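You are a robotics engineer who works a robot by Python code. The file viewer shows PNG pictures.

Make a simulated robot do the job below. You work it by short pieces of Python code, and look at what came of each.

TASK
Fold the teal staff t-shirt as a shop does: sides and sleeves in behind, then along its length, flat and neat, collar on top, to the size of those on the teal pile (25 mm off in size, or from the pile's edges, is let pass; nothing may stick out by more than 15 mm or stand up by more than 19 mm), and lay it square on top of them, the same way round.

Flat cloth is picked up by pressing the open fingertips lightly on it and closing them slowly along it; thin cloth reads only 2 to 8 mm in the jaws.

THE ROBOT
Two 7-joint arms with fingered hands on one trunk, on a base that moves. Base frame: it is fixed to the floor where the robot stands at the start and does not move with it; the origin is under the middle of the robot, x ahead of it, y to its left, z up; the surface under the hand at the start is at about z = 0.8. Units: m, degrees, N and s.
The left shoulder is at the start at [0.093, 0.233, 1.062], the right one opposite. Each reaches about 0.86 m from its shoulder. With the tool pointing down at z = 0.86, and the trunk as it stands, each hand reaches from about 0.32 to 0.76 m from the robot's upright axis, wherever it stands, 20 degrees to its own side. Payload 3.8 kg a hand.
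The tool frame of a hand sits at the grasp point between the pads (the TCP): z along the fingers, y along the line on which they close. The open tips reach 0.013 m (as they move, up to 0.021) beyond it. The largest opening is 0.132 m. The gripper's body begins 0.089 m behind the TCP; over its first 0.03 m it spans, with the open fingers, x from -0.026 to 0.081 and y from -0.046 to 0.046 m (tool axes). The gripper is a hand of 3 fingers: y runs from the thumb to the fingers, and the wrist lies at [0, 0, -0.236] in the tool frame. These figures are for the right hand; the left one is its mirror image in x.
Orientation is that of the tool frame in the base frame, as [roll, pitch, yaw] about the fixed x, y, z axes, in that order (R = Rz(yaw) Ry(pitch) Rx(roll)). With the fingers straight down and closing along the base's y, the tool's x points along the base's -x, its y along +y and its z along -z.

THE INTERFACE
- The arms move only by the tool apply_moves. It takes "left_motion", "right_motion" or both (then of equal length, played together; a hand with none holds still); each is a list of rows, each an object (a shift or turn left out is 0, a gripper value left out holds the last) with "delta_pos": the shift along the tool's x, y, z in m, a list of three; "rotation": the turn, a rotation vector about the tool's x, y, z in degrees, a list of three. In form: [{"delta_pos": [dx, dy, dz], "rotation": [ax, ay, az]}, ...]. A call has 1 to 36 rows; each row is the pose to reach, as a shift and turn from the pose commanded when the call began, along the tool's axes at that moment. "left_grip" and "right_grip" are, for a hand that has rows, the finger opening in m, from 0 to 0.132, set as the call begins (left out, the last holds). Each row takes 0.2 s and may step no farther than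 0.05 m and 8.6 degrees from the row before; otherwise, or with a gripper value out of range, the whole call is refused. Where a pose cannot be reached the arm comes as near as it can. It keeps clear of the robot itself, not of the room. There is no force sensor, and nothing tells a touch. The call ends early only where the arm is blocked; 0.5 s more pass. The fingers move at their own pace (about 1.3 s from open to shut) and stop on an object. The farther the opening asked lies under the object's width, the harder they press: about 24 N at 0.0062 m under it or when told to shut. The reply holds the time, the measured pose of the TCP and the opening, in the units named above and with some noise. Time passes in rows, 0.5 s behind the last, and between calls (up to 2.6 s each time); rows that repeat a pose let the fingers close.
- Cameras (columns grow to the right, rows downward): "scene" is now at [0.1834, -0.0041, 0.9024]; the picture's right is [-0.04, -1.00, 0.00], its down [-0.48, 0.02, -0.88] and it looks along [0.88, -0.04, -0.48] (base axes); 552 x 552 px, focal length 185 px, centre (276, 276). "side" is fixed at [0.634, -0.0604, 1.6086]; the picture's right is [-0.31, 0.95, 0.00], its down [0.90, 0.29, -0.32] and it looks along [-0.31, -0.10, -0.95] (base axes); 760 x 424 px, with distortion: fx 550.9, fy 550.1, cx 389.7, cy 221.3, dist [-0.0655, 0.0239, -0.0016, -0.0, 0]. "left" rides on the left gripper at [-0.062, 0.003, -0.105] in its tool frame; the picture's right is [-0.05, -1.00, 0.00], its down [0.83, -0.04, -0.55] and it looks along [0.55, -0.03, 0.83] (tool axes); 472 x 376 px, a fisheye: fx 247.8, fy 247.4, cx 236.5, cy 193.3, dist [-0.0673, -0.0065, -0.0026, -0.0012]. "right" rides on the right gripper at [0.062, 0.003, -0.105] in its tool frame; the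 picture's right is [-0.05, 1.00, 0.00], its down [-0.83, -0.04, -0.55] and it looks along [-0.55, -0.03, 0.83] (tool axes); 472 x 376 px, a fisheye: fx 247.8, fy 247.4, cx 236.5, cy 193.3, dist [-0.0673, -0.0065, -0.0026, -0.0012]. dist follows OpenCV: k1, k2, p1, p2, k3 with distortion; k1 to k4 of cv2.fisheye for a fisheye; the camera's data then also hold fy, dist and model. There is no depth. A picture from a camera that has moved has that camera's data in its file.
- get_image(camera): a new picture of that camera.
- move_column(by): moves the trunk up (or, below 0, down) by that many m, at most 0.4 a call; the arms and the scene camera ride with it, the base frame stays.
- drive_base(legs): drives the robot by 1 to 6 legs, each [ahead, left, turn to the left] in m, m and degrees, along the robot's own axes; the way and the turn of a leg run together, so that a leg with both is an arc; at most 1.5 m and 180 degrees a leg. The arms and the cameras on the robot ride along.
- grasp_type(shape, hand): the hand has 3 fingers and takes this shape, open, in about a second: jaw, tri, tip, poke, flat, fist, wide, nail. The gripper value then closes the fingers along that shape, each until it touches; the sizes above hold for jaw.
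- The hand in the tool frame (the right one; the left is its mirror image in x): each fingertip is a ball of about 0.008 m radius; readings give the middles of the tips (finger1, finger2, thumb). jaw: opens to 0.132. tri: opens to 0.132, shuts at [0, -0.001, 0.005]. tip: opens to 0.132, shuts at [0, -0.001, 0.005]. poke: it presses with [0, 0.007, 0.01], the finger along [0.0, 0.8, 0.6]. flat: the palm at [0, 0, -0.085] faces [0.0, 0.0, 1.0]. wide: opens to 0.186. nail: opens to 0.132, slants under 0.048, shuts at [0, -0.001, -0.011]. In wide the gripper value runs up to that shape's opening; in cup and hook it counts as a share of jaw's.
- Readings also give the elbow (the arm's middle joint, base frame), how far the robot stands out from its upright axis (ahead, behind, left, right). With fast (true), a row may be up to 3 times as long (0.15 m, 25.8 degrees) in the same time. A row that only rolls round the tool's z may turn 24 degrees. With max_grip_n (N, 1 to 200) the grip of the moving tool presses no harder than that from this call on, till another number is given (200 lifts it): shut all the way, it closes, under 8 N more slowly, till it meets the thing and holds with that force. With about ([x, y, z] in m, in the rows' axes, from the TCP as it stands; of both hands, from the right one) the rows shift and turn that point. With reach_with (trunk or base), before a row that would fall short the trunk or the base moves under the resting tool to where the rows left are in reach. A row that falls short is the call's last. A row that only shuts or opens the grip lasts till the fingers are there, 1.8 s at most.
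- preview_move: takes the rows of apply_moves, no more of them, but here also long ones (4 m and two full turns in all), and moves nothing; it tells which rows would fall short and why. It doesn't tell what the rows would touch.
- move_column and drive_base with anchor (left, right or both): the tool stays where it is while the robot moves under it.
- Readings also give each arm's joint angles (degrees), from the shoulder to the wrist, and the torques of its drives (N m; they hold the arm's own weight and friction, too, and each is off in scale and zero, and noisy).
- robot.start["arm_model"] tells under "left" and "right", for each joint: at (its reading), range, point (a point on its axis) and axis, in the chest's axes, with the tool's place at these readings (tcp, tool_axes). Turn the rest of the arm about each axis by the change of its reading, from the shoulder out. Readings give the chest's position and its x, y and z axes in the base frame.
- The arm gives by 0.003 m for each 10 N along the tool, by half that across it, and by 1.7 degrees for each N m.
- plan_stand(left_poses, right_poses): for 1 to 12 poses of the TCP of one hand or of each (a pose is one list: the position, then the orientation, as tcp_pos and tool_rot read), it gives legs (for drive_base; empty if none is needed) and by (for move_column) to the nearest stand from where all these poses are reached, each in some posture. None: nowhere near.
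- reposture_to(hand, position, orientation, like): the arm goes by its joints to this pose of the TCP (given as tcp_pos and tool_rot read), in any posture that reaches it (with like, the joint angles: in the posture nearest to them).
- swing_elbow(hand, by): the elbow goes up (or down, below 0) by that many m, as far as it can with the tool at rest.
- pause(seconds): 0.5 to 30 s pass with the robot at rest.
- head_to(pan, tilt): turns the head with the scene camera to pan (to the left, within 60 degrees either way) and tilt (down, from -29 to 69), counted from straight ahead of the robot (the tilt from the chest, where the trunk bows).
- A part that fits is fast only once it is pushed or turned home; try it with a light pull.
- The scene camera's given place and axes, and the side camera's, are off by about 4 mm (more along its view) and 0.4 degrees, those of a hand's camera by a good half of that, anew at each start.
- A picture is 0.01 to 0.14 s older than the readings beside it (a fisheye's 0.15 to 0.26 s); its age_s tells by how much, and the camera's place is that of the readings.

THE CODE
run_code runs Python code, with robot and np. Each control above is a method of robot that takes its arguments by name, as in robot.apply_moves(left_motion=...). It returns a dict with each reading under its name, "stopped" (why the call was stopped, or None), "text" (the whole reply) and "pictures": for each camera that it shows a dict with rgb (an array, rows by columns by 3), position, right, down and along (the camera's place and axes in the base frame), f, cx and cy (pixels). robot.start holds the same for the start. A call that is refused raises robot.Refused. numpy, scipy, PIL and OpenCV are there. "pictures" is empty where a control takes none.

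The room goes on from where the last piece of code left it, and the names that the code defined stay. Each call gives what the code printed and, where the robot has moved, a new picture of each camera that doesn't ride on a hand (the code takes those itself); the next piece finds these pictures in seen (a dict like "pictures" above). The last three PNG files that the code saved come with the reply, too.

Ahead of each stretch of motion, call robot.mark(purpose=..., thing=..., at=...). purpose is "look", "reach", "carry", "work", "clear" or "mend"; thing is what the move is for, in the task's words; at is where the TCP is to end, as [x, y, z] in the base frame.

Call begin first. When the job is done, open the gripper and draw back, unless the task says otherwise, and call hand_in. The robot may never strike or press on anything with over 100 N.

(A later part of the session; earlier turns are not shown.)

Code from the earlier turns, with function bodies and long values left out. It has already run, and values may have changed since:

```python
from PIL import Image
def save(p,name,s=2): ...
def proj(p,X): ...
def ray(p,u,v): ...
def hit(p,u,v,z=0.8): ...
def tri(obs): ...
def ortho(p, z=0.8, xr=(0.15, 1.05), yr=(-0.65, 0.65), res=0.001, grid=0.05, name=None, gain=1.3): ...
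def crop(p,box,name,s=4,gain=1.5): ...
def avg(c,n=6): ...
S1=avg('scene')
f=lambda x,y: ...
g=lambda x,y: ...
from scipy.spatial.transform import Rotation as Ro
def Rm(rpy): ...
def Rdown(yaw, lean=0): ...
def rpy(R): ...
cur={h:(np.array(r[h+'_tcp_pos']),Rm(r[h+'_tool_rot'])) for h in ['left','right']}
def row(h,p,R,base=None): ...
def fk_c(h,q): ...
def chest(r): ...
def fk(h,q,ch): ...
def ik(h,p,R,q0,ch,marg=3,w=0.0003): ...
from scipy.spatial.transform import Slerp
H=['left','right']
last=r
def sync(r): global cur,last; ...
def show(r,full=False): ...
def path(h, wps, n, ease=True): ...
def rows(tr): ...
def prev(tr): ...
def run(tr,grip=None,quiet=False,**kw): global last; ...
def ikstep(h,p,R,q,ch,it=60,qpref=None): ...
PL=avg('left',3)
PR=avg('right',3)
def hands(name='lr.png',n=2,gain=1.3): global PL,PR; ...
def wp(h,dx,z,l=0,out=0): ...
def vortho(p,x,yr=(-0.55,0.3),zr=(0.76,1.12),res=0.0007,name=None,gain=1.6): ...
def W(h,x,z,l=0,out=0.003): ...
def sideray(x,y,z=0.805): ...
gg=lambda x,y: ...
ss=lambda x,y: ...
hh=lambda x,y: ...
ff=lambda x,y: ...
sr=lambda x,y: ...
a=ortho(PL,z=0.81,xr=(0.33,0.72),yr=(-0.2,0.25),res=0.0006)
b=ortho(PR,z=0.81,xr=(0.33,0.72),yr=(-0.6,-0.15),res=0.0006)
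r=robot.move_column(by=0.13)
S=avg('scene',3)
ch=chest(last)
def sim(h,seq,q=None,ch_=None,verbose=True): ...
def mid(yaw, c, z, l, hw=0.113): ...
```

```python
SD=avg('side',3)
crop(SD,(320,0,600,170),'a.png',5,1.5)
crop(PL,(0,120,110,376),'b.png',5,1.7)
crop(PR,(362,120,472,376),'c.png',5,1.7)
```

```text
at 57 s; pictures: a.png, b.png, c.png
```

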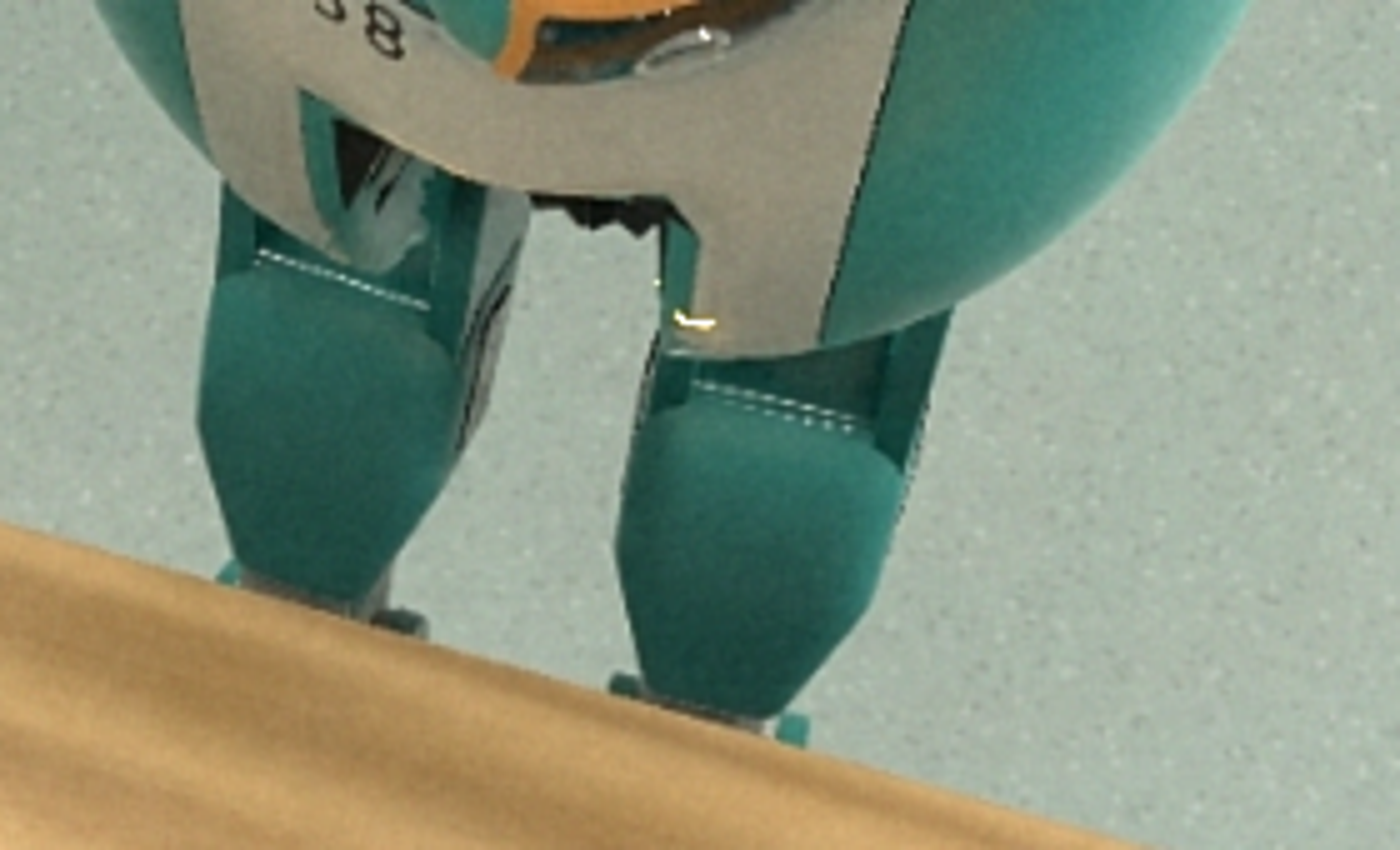

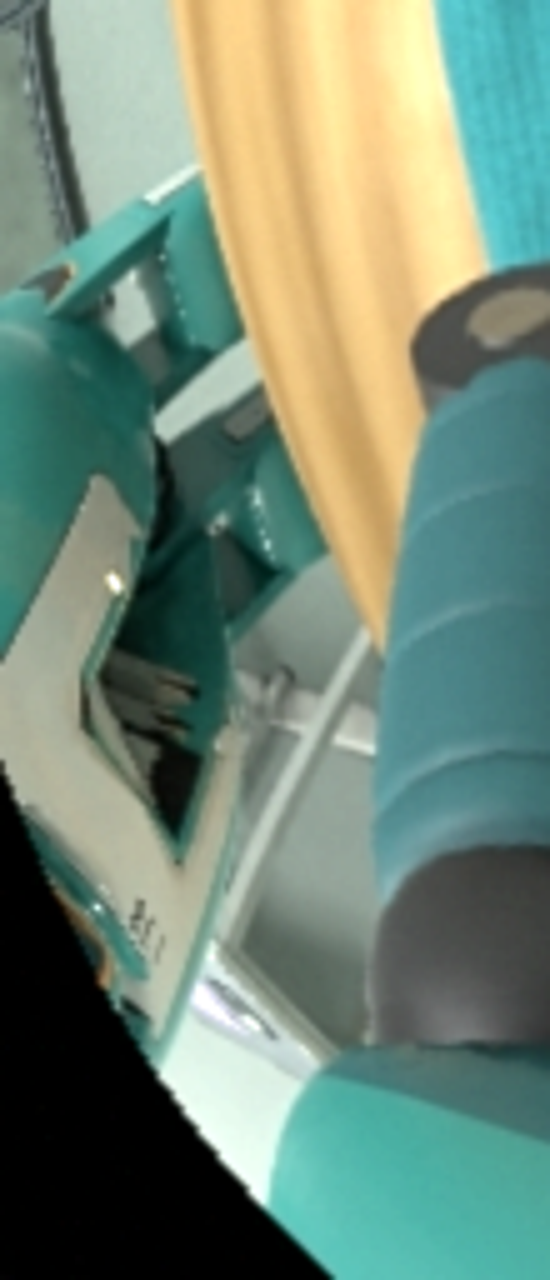

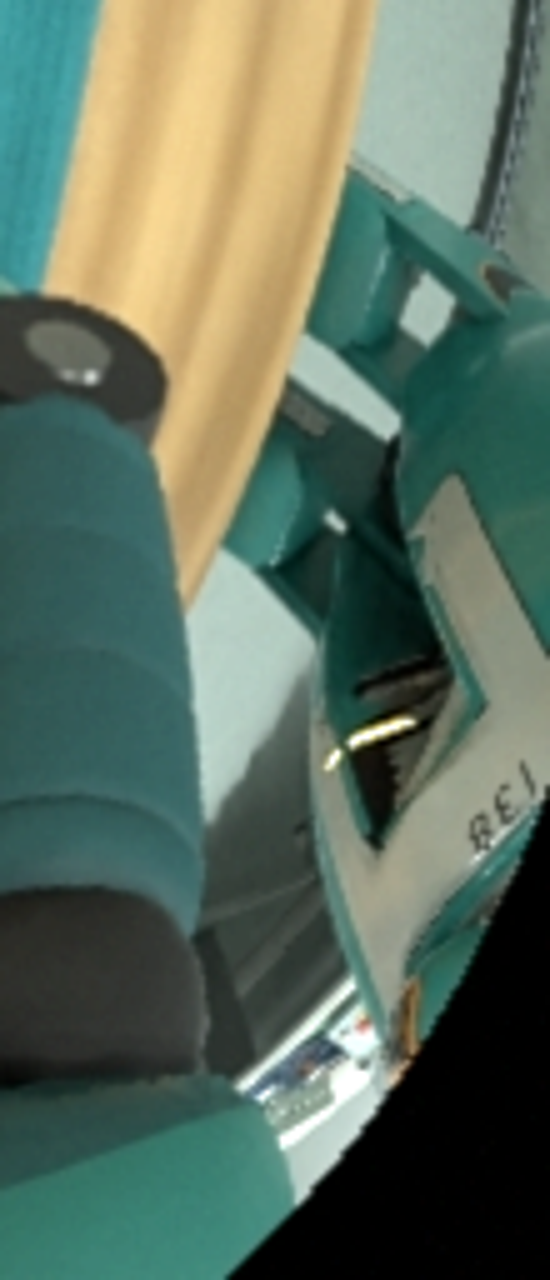

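```python
def moved(ch,base,leg):
    Rz=Ro.from_euler('z',leg[2],degrees=True).as_matrix(); b=np.array([base[0],base[1],0])
    return (b+np.array([leg[0],leg[1],0])+Rz@(ch[0]-b),Rz@ch[1])
c2=moved(ch,last['robot x, y, heading'],(0.04,-0.03,15))
for h in H:
    seq=[('via',(0.5,0.05,0.95) if h=='left' else (0.63,-0.25,0.92),Rdown(240))]
    for n,yaw,c,z,l in [('pinch',270,(0.512,-0.178),0.82,0),('lift',270,(0.512,-0.178),1.0,0),('top',268,(0.5,-0.178),1.17,0),('turn',235,(0.5,-0.14),1.22,15),('turned',195,(0.55,-0.06),1.24,35)]:
        seq.append((n,mid(yaw,c,z,l,0.11)[h],Rdown(yaw,-l)))
    sim(h,seq,ch_=c2); print()
print(hit(SD,470,72,0.9),hit(SD,470,72,0.85),tri([(SD,320+695/5,322/5),(PL,113/5,120+580/5)]))
```

```text
left via [ 93.  47. -80.  86. -85.  83. 103.] 0.0 0.0 [0.263 0.229 1.219]
   left pinch [  88.   18.  -88.   93. -100.   75.  169.] 0.0 0.0 [0.318 0.097 1.139]
   left lift [103.  25. -74.  98. -83.  88. 169.] 0.0 0.0 [0.318 0.109 1.242]
   left top [117.  29. -63.  90. -68. 102. 164.] 0.0 0.0 [0.295 0.1   1.332]
   left turn [121.  38. -63.  93. -74. 113. 124.] 0.0 0.0 [0.268 0.139 1.362]
   left turned [111.  56. -61.  99. -98.  96.  67.] 0.0 0.0 [0.223 0.236 1.33 ]

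   right via [ 84.  48. -71.  73. -92.  86.  -3.] 0.0 0.0 [ 0.445 -0.484  1.176]
   right pinch [ 80.  32. -76.  59. -97.  78. -32.] 0.0 0.0 [ 0.443 -0.408  1.122]
   right lift [ 94.  39. -70.  66. -89.  94. -29.] 0.0 0.0 [ 0.451 -0.422  1.215]
   right top [110.  39. -66.  56. -82. 109. -31.] 0.0 0.0 [ 0.434 -0.401  1.303]
   right turn [108.  55. -59.  77. -79. 101.  11.] 0.0 0.0 [ 0.424 -0.486  1.315]
   right turned [114.  55. -64.  98. -97.  94.  68.] 0.0 0.0 [ 0.415 -0.483  1.338]

[ 0.142 -0.092  0.9  ] [ 0.108 -0.094  0.85 ] (array([ 0.131, -0.113,  0.893]), [0.0017, 0.0017])
at 57 s; pictures: none, as the robot has not moved
```

```python
c2=moved(ch,last['robot x, y, heading'],(0.06,-0.08,12))
for h in H:
    seq=[('via',(0.5,0.0,0.95) if h=='left' else (0.63,-0.25,0.92),Rdown(240))]
    for n,yaw,c,z,l in [('pinch',270,(0.512,-0.178),0.82,0),('lift',270,(0.512,-0.178),1.0,0),('top',268,(0.5,-0.178),1.17,0)]:
        seq.append((n,mid(yaw,c,z,l,0.11)[h],Rdown(yaw,-l)))
    sim(h,seq,ch_=c2)
r=robot.drive_base(legs=[[0.06,-0.08,12]]); sync(r); show(r); ch=chest(r)
Rl=Ro.from_euler('x',33,degrees=True).as_matrix()@Rdown(188)
tr={'left':path('left',[((0.585,0.235,1.06),Rl)],7),'right':path('right',[((0.66,-0.34,0.99),Rdown(215))],7)}
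t=prev(tr)
if 'every row' in t:
    robot.mark(purpose="look",thing="the teal pile",at=[0.585,0.235,1.06])
    r=run(tr,grip=0.062); hands(n=5); PILE=PL
    ortho(PL,z=0.848,xr=(0.35,0.85),yr=(0.15,0.62),res=0.0005,name='o.png',gain=1.5);
```

```text
left via [ 92.  54. -80.  95. -85.  82. 108.] 0.0 0.0 [0.28  0.199 1.224]
   left pinch [  82.   30.  -85.  105. -105.   78.  170.] 0.0 1.5 [0.331 0.104 1.124]
   left lift [ 92.  35. -64. 111. -88.  97. 170.] 0.0 3.0 [0.337 0.111 1.197]
   left top [112.  40. -58. 102. -66. 105. 169.] 0.0 0.0 [0.316 0.102 1.319]
   right via [ 87.  37. -72.  69. -93.  87.   1.] 0.0 0.0 [ 0.458 -0.494  1.174]
   right pinch [ 84.  20. -77.  50. -97.  78. -32.] 0.0 0.0 [ 0.443 -0.409  1.121]
   right lift [ 97.  28. -70.  58. -89.  94. -28.] 0.0 0.0 [ 0.455 -0.425  1.216]
   right top [113.  28. -66.  46. -83. 109. -31.] 0.0 0.0 [ 0.433 -0.402  1.307]
t 59.2 stopped None base [0.0668, -0.2417, 12.0] chest [0.0523, -0.2472, 1.1824]
  left [0.6036, 0.1854, 1.0402] [-179.9, 0.2, -77.6] w 0.0308 err [0. 0. 0.]
     q [97.5, 49.1, -77.2, 44.8, -82.7, 94.8, 16.7] tq [17.93, 5.93, 3.4, -0.18, 0.06, 0.11, -0.12] tips [[-0.0122, 0.0231, 0.0046], [0.0122, 0.0233, 0.0043], [0.0001, -0.0244, 0.004]]
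  right [0.7318, -0.4192, 1.0398] [-179.9, 0.0, -77.7] w 0.0304 err [0. 0. 0.]
     q [94.6, 48.9, -69.4, 45.1, -88.7, 97.5, 16.3] tq [15.54, 5.07, 5.6, -0.42, 0.01, 0.12, -0.1] tips [[0.0118, 0.0231, 0.0053], [-0.0117, 0.0228, 0.0061], [0.0001, -0.0244, 0.0046]]
every row is in reach
t 61.3 stopped None base [0.0669, -0.2418, 12.0] chest [0.0528, -0.2475, 1.1824]
  left [0.5855, 0.2346, 1.0599] [-175.0, 32.6, -80.8] w 0.0616 err [ 0.5 -0.4 -0.1]
     q [103.0, 52.0, -90.4, 64.8, -103.4, 97.0, 27.2] tq [16.99, 5.81, 4.01, -1.32, -0.38, 0.3, -0.07] tips [[-0.0115, 0.0393, 0.005], [0.0117, 0.0393, 0.0043], [0.0002, -0.0399, 0.0039]]
  right [0.6606, -0.3396, 0.9894] [-180.0, 0.2, -55.0] w 0.0613 err [ 0.6  0.4 -0.6]
     q [88.7, 51.4, -68.7, 72.9, -88.2, 92.7, 17.2] tq [14.4, 5.12, 8.04, -0.32, 0.08, 0.09, -0.02] tips [[0.0122, 0.0389, 0.0051], [-0.0115, 0.0396, 0.0052], [0.0006, -0.0393, 0.0038]]
at 61 s; pictures: scene, side, lr.png, o.png
```

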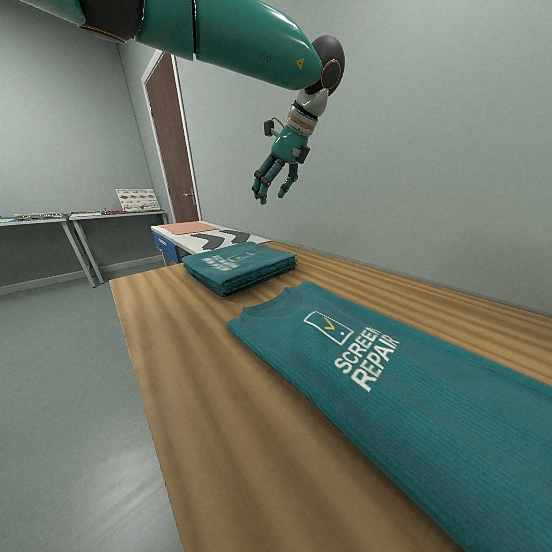

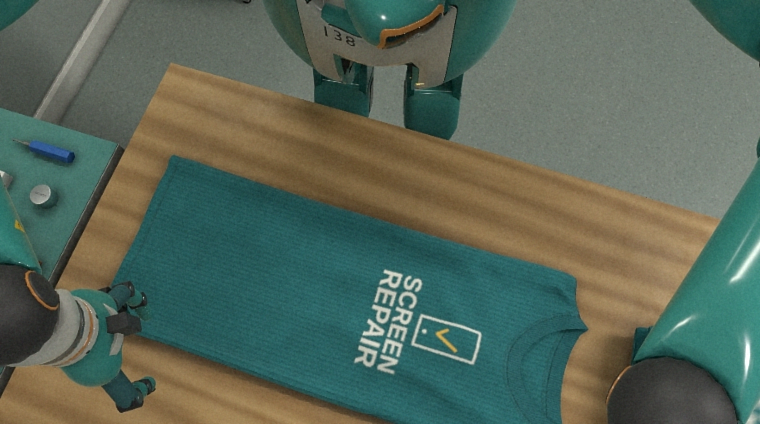

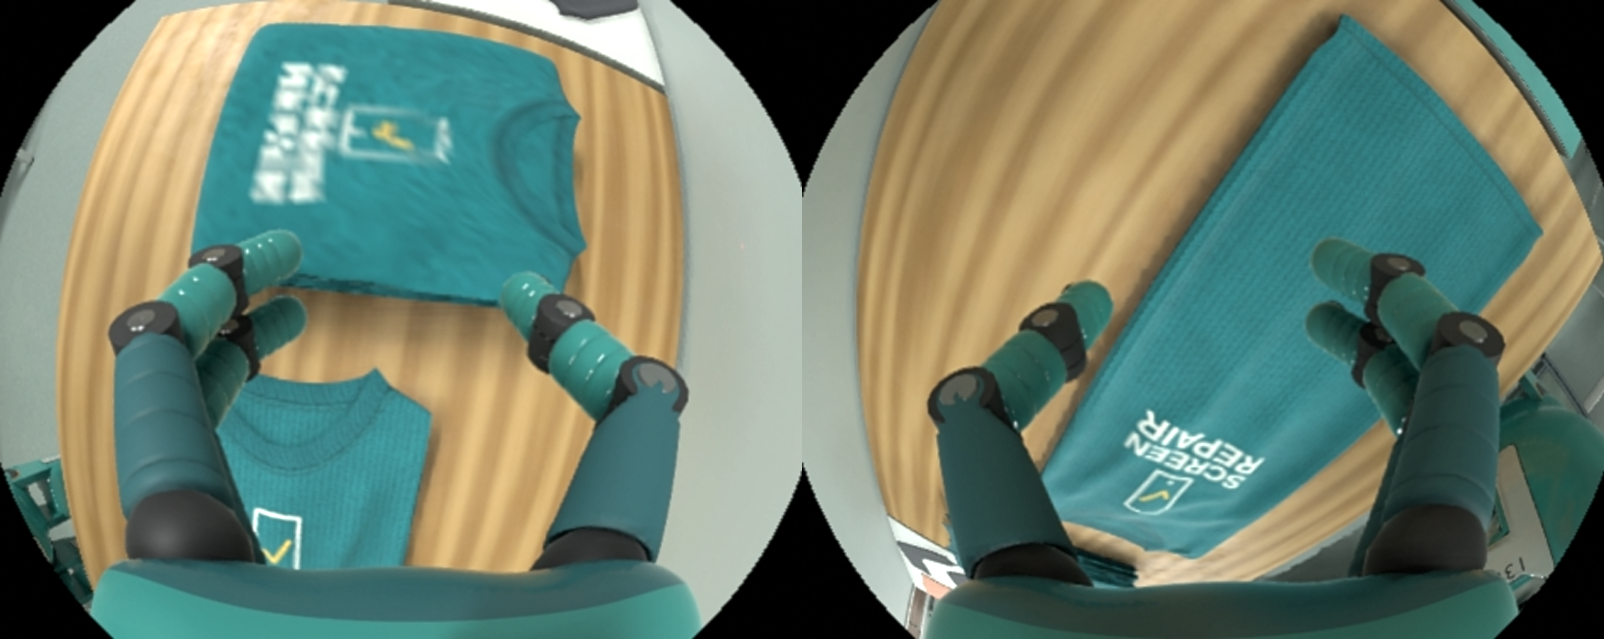

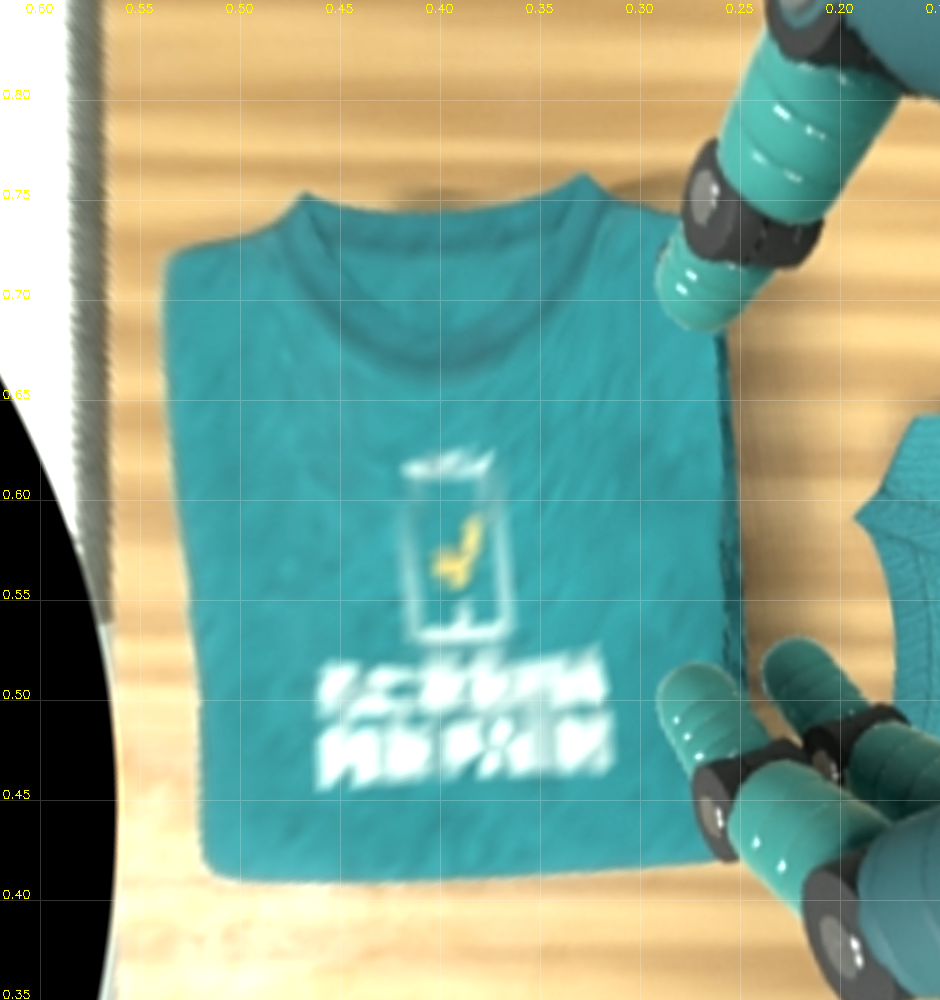

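```python
G={'left':np.array([0.402,-0.176]),'right':np.array([0.622,-0.172])}
YAW={'left':90,'right':270}
robot.mark(purpose="reach",thing="middle of the t-shirt, at both edges",at=[0.622,-0.172,0.82])
tr={'left':path('left',[((0.47,-0.02,0.96),Rdown(130)),((0.41,-0.16,0.89),Rdown(95)),((*G['left'],0.865),Rdown(90))],20),
    'right':path('right',[((0.63,-0.19,0.89),Rdown(265)),((*G['right'],0.865),Rdown(270))],20)}
t=prev(tr)
if 'every row' in t:
    r=run(tr); hands(n=3)
    a=ortho(PL,z=0.812,xr=(0.3,0.72),yr=(-0.42,0.03),res=0.0006);b=ortho(PR,z=0.812,xr=(0.3,0.72),yr=(-0.42,0.03),res=0.0006)
    Image.fromarray(np.hstack([a,b])).save('o.png')
```

```text
every row is in reach
t 65.7 stopped None base [0.0669, -0.2418, 12.0] chest [0.0523, -0.2476, 1.1828]
  left [0.4021, -0.177, 0.8652] [179.9, 0.0, -180.0] w 0.0617 err [ 0.1 -1.   0.2]
     q [89.2, 31.5, -85.9, 109.3, -98.3, 77.7, -5.4] tq [14.28, 4.78, 5.31, 1.38, 0.05, 0.11, -0.04] tips [[-0.0115, 0.0393, 0.005], [0.0117, 0.0393, 0.0043], [0.0002, -0.0399, 0.0039]]
  right [0.623, -0.1717, 0.8641] [180.0, 0.0, -0.3] w 0.0614 err [ 1.   0.3 -0.9]
     q [86.1, 24.1, -75.3, 57.0, -95.4, 82.0, -27.8] tq [15.17, 5.0, 6.73, 0.28, 0.0, 0.14, 0.03] tips [[0.0122, 0.0389, 0.0051], [-0.0115, 0.0396, 0.0052], [0.0006, -0.0393, 0.0038]]
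at 66 s; pictures: scene, side, lr.png, o.png
```

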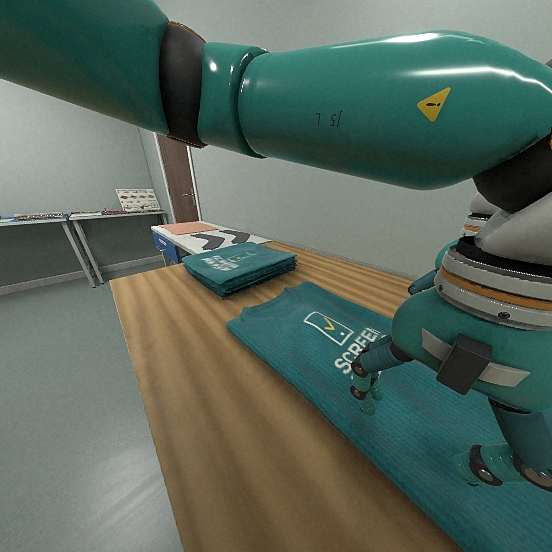

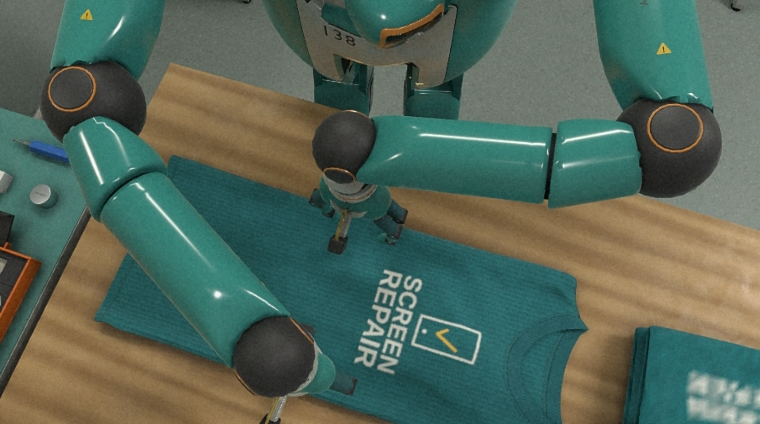

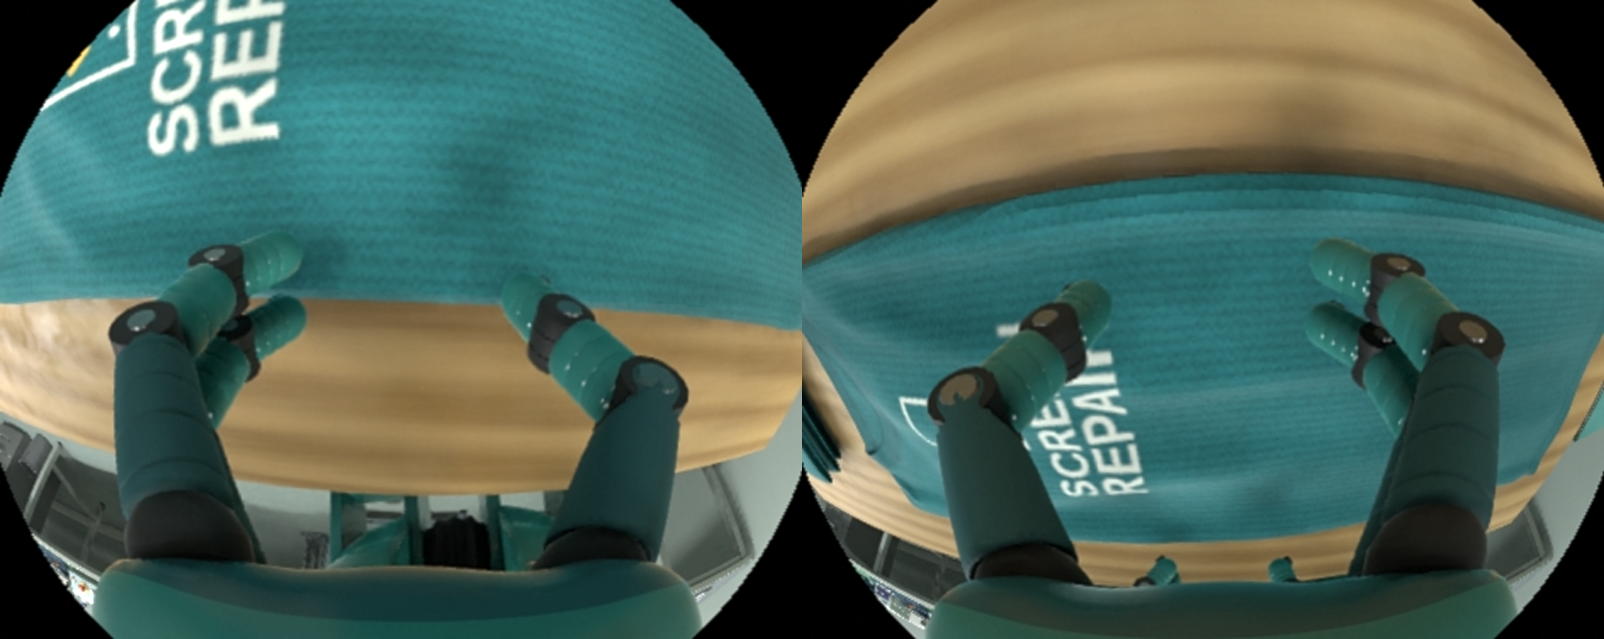

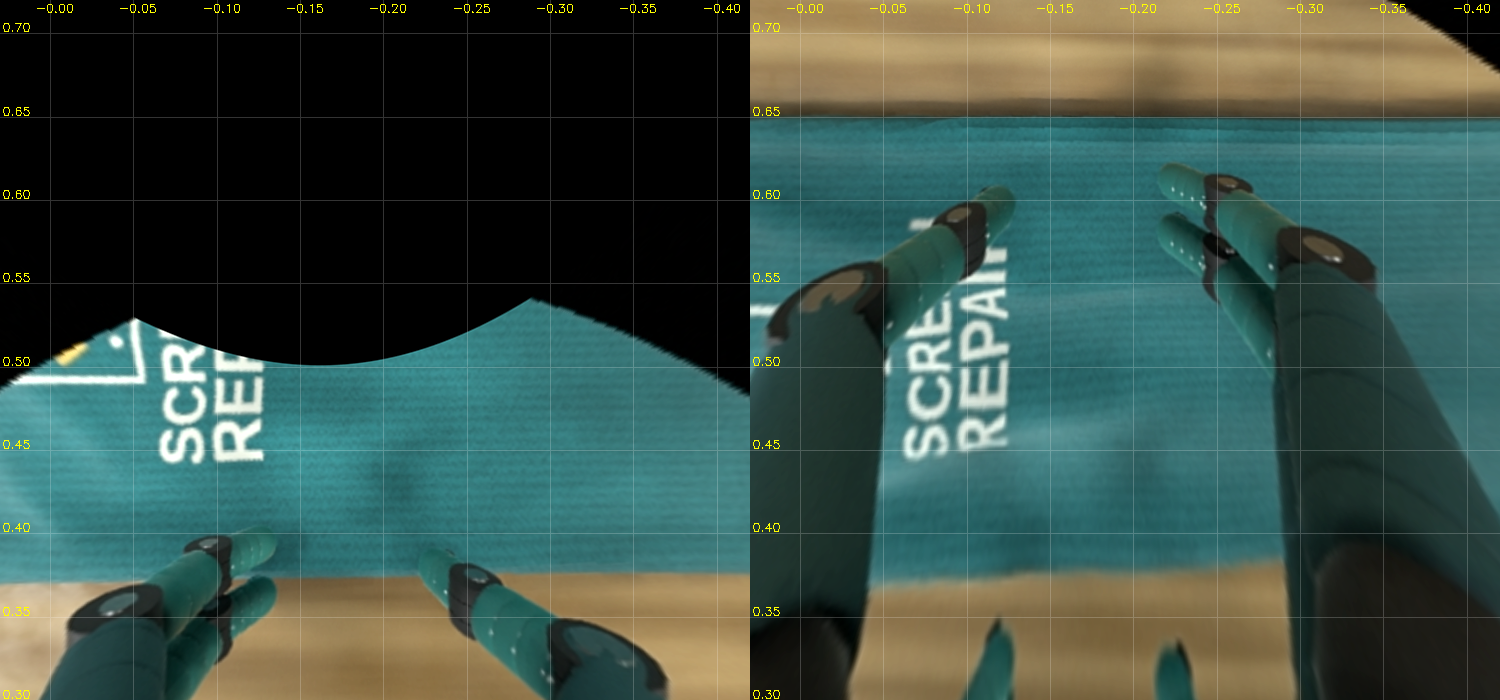

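```python
G={'left':np.array([0.401,-0.177]),'right':np.array([0.6225,-0.175])}
ZG={'left':0.817,'right':0.8155}
tr={h:[(np.array([*G[h],z]),Rdown(YAW[h])) for z in (0.855,0.841,0.829,0.822,0.819,ZG[h])] for h in H}
r=run(tr); hands()
```

```text
t 67.3 stopped None base [0.0669, -0.2418, 12.0] chest [0.0521, -0.2476, 1.1826]
  left [0.4011, -0.1776, 0.8189] [179.9, 0.1, -179.9] w 0.0617 err [ 0.1 -0.6  1.9]
     q [85.9, 29.2, -90.0, 106.2, -103.0, 74.0, -5.5] tq [11.52, 3.1, 2.68, 1.39, 0.19, -0.01, -0.05] tips [[-0.0115, 0.0393, 0.005], [0.0117, 0.0393, 0.0043], [0.0002, -0.0399, 0.0039]]
  right [0.6232, -0.1752, 0.8164] [179.9, 0.0, 0.1] w 0.0615 err [ 0.7 -0.2  0.9]
     q [82.7, 21.4, -77.0, 52.6, -97.1, 77.9, -30.3] tq [13.49, 3.47, 4.84, -0.21, 0.0, -0.03, -0.09] tips [[0.0122, 0.0389, 0.0051], [-0.0115, 0.0396, 0.0052], [0.0006, -0.0393, 0.0038]]
at 67 s; pictures: scene, side, lr.png
```

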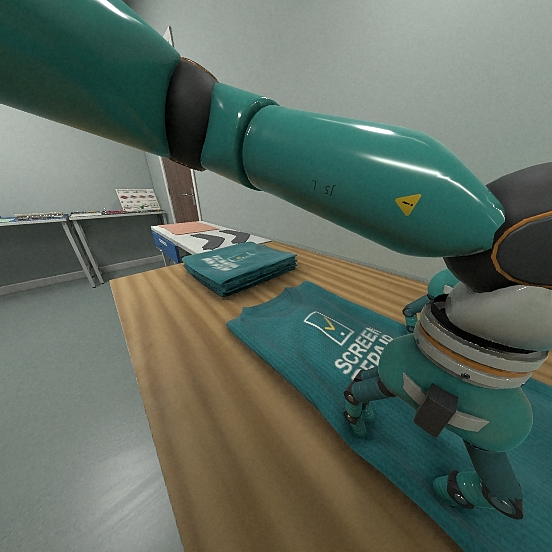

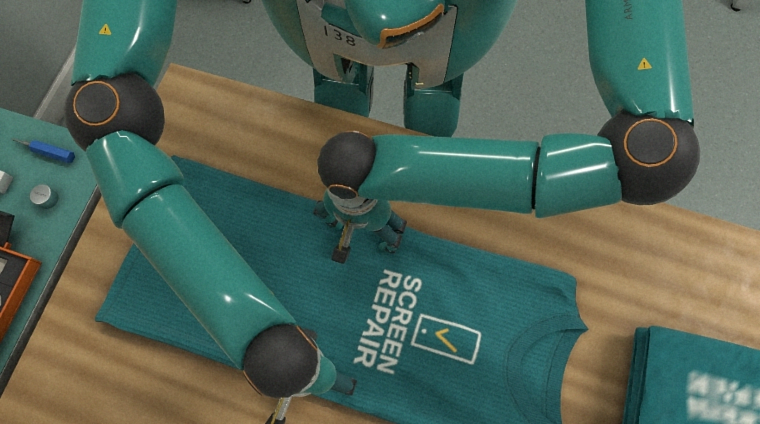

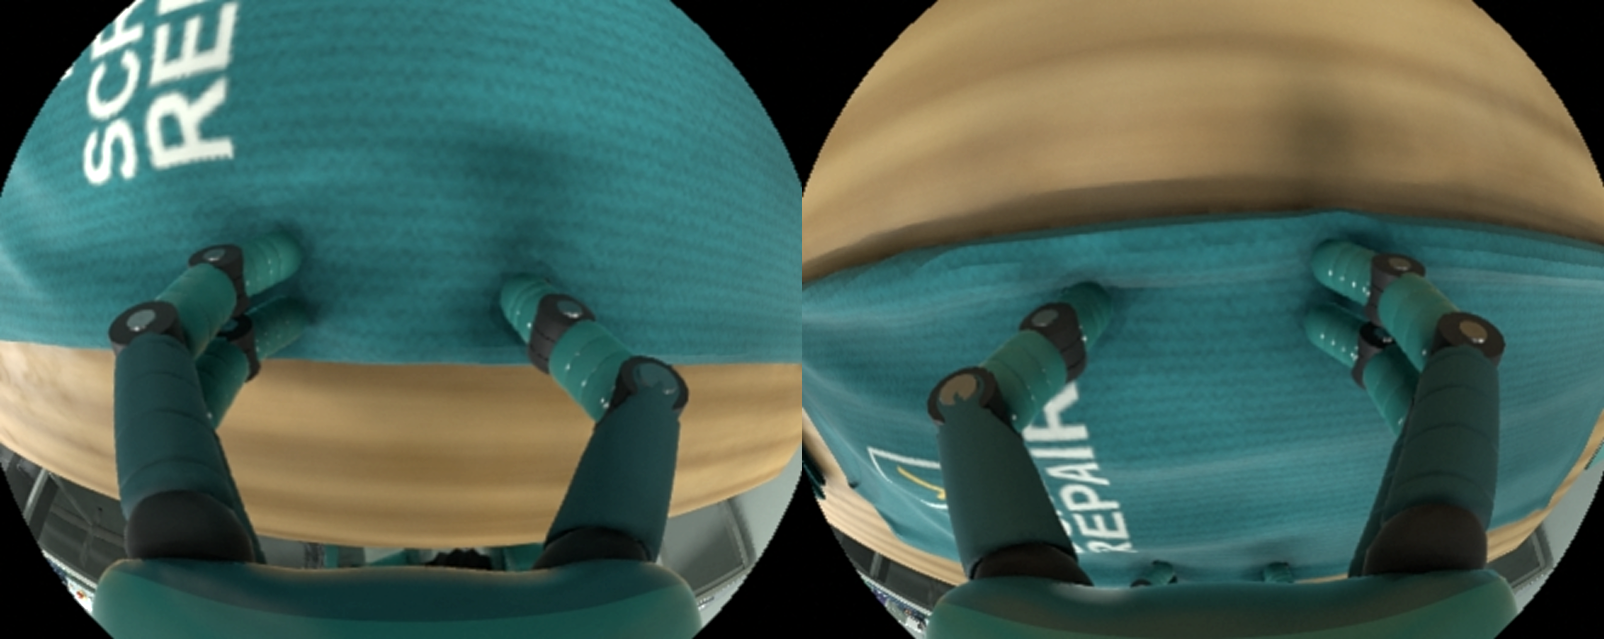

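```python
robot.mark(purpose="work",thing="pinch the t-shirt across its middle",at=[0.6225,-0.175,0.814])
ZG={'left':0.8168,'right':0.8142}
tr={h:[(np.array([*G[h],ZG[h]]),Rdown(YAW[h]))]*12 for h in H}
r=run(tr,grip=0.0,max_grip_n=7.5); hands()
crop(avg('scene',3),(300,330,552,552),'a.png',4.5,1.8)
```

```text
t 70.1 stopped None base [0.0669, -0.2418, 12.0] chest [0.0516, -0.2478, 1.1824]
  left [0.4007, -0.1777, 0.8199] [179.9, 0.2, -179.8] w 0.0033 err [-0.3 -0.7  3.1]
     q [86.0, 29.3, -89.9, 106.3, -103.0, 74.1, -5.3] tq [11.99, 3.23, 2.95, 1.52, 0.1, -0.35, -0.06] tips [[-0.0115, 0.0143, 0.006], [0.0115, 0.0146, 0.0067], [-0.0003, -0.0107, 0.0048]]
  right [0.6235, -0.1758, 0.817] [179.8, -0.1, 0.1] w 0.0057 err [ 1.  -0.8  2.8]
     q [82.8, 21.5, -77.0, 52.8, -97.2, 78.0, -30.2] tq [12.43, 3.01, 4.67, 0.38, 0.28, -0.48, -0.07] tips [[0.012, 0.014, 0.0065], [-0.0117, 0.0136, 0.0062], [0.0001, -0.014, 0.005]]
at 70 s; pictures: scene, side, lr.png, a.png
```

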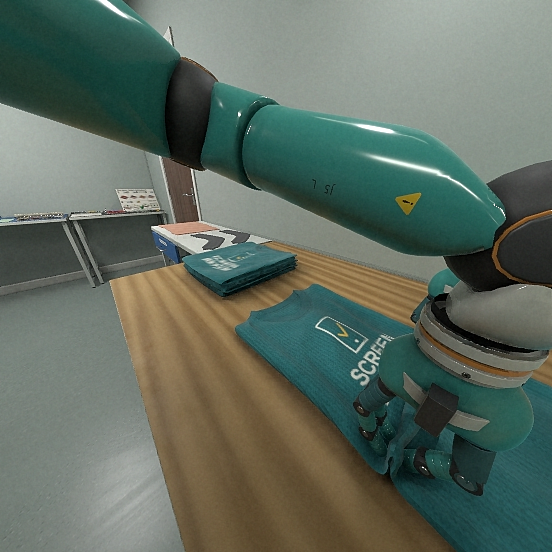

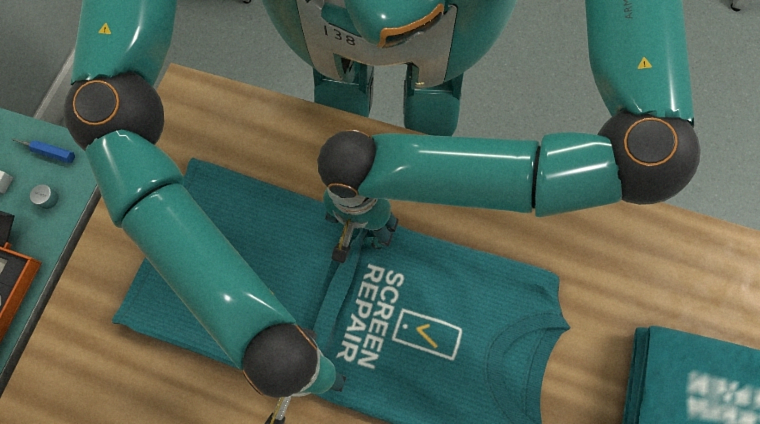

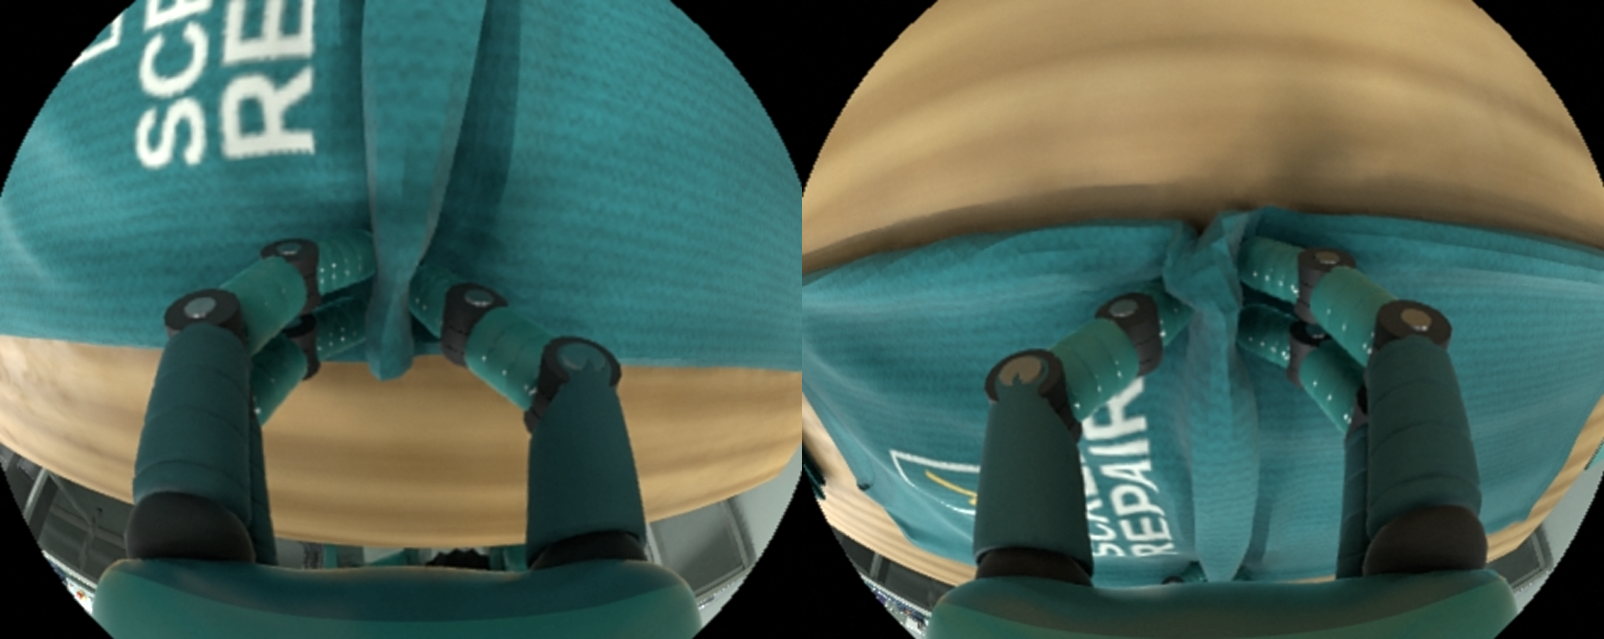

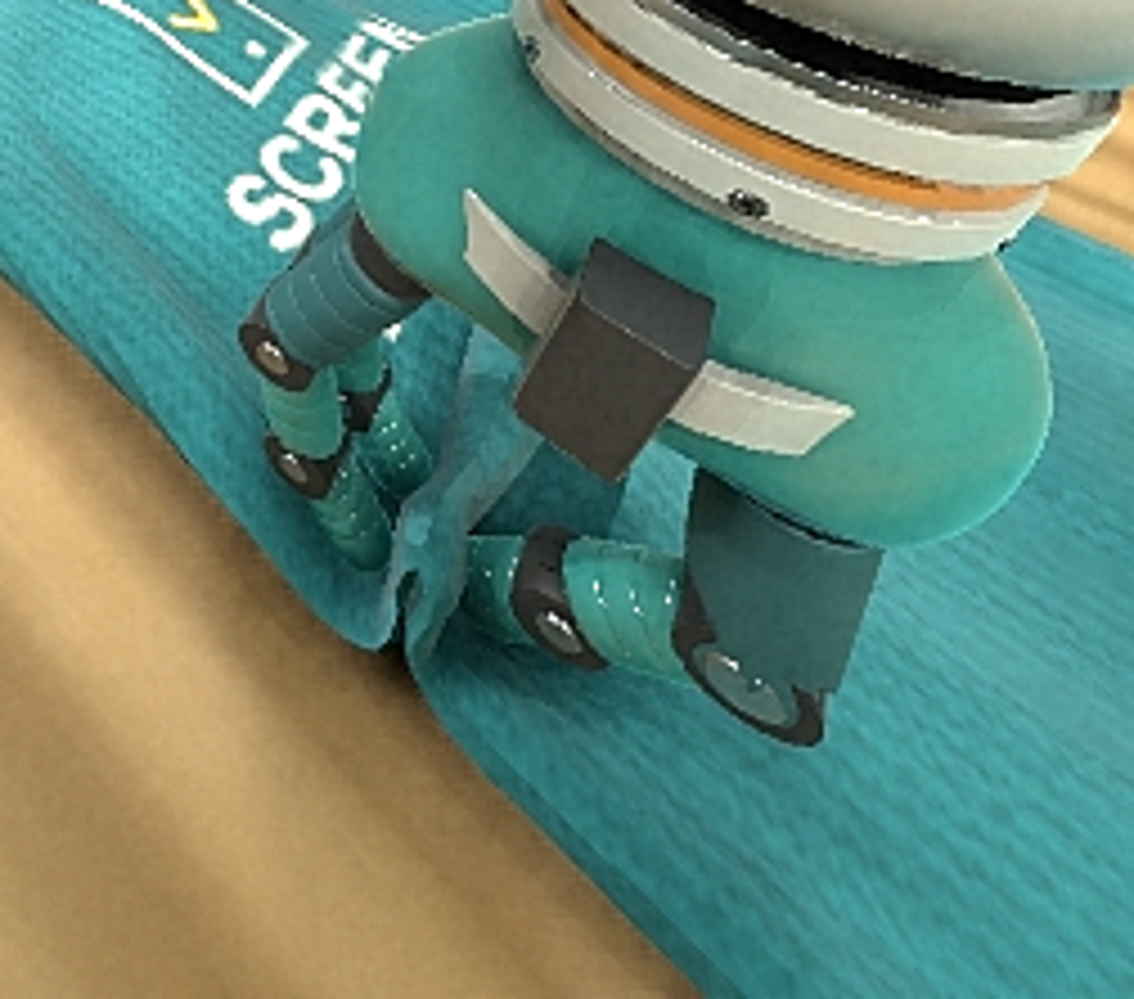

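```python
robot.mark(purpose="work",thing="fold the t-shirt along its length",at=[0.60,-0.175,1.19])
C0=(G['left']+G['right'])/2; HW=np.linalg.norm(G['right']-G['left'])/2+0.001
def M(h,cx,cy,z,turn=0,l=0):
    # turn: degrees clockwise from the pinch; l: lean, fingers toward the collar side
    a=np.radians(-turn); d=np.array([np.cos(a),np.sin(a),0])
    p=np.array([cx,cy,z])+d*HW*(1 if h=='right' else -1)
    Rz=Ro.from_euler('z',-turn,degrees=True).as_matrix()
    p=p+Rz@np.array([0,G[h][1]-C0[1],0])
    return p, Rdown(YAW[h]-turn, l if h=='left' else -l)
tr={h:[cur[h]]*2+path(h,[M(h,*C0,0.84),M(h,C0[0],C0[1],0.98)],12) for h in H}
t=prev({h:tr[h]+[M(h,C0[0]-0.005,C0[1],1.1),M(h,C0[0]-0.015,C0[1],1.17,2),M(h,0.5,-0.16,1.21,20,10),M(h,0.52,-0.14,1.235,50,22),M(h,0.55,-0.12,1.24,76,32)] for h in H})
r=run(tr,grip=0.0,max_grip_n=200); hands()
crop(avg('scene',3),(200,200,552,552),'a.png',3,1.8)
```

```text
every row is in reach
t 74.0 stopped None base [0.0669, -0.2418, 12.0] chest [0.0531, -0.2476, 1.1825]
  left [0.3996, -0.1787, 0.9793] [179.8, 0.1, 180.0] w 0.0039 err [-0.4 -1.7 -0.7]
     q [99.3, 36.0, -76.5, 112.6, -84.6, 85.5, -5.2] tq [14.26, 5.43, 5.62, 0.27, 0.15, 0.13, -0.09] tips [[-0.0124, 0.01, 0.0047], [0.0124, 0.0109, 0.0052], [-0.0001, -0.0091, 0.0044]]
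  right [0.6245, -0.175, 0.9794] [179.9, 0.1, 0.2] w 0.0064 err [ 1.   0.  -0.6]
     q [95.4, 29.1, -71.5, 61.0, -89.5, 91.9, -26.8] tq [15.6, 5.22, 7.47, -0.33, -0.04, 0.05, -0.04] tips [[0.0126, 0.0124, 0.0045], [-0.0118, 0.0121, 0.0054], [0.0, -0.0097, 0.0043]]
at 74 s; pictures: scene, side, lr.png, a.png
```

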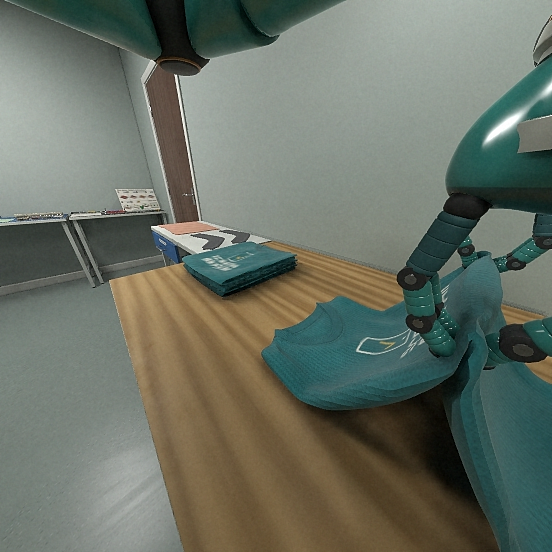

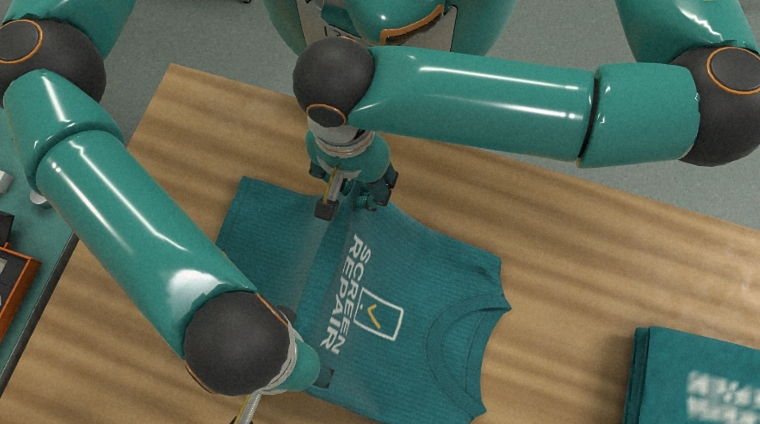

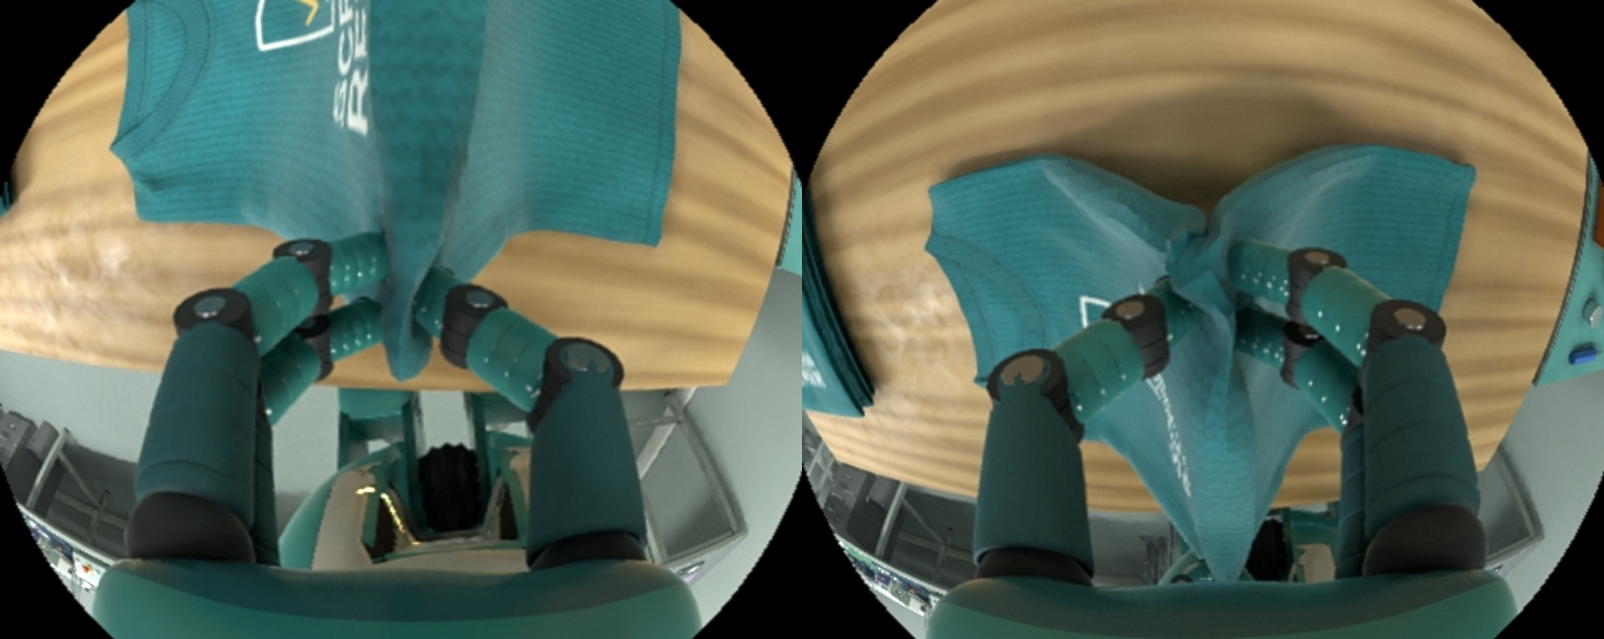

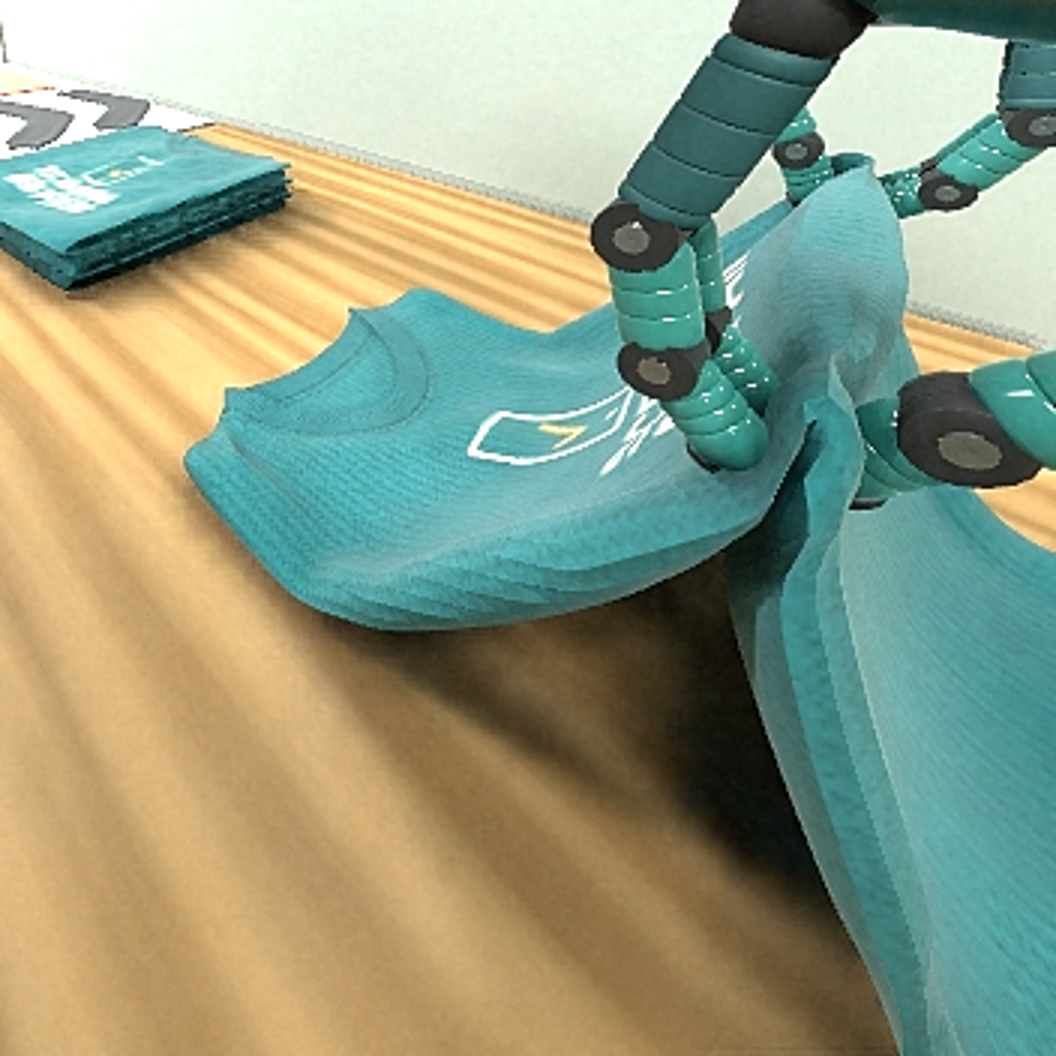

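```python
tr={h:path(h,[M(h,C0[0]-0.003,C0[1],1.1),M(h,C0[0]-0.01,C0[1],1.17,1,1),M(h,0.505,-0.168,1.205,14,7)],18) for h in H}
t=prev(tr)
if 'every row' in t:
    r=run(tr); hands()
    crop(avg('scene',3),(200,100,552,552),'a.png',2.5,1.8)
```

```text
every row is in reach
t 78.2 stopped None base [0.0669, -0.2418, 12.0] chest [0.0532, -0.2475, 1.1821]
  left [0.3959, -0.1429, 1.205] [173.2, -0.1, 166.0] w 0.0037 err [-0.4 -1.   0. ]
     q [125.7, 44.4, -71.3, 99.5, -59.0, 103.2, -30.2] tq [12.72, 5.32, 4.89, -2.45, -0.01, 0.33, 0.0] tips [[-0.0115, 0.0118, 0.0055], [0.0124, 0.0109, 0.0052], [-0.0001, -0.0091, 0.0044]]
  right [0.6137, -0.1942, 1.2042] [-173.3, 0.1, -14.2] w 0.0062 err [ 0.  -0.1 -0.8]
     q [114.5, 37.0, -66.4, 55.7, -76.7, 105.0, -15.8] tq [15.12, 4.84, 6.18, -0.93, -0.06, -0.07, 0.0] tips [[0.0119, 0.0107, 0.0048], [-0.0118, 0.0121, 0.0054], [0.0, -0.0097, 0.0043]]
at 79 s; pictures: scene, side, lr.png, a.png
```

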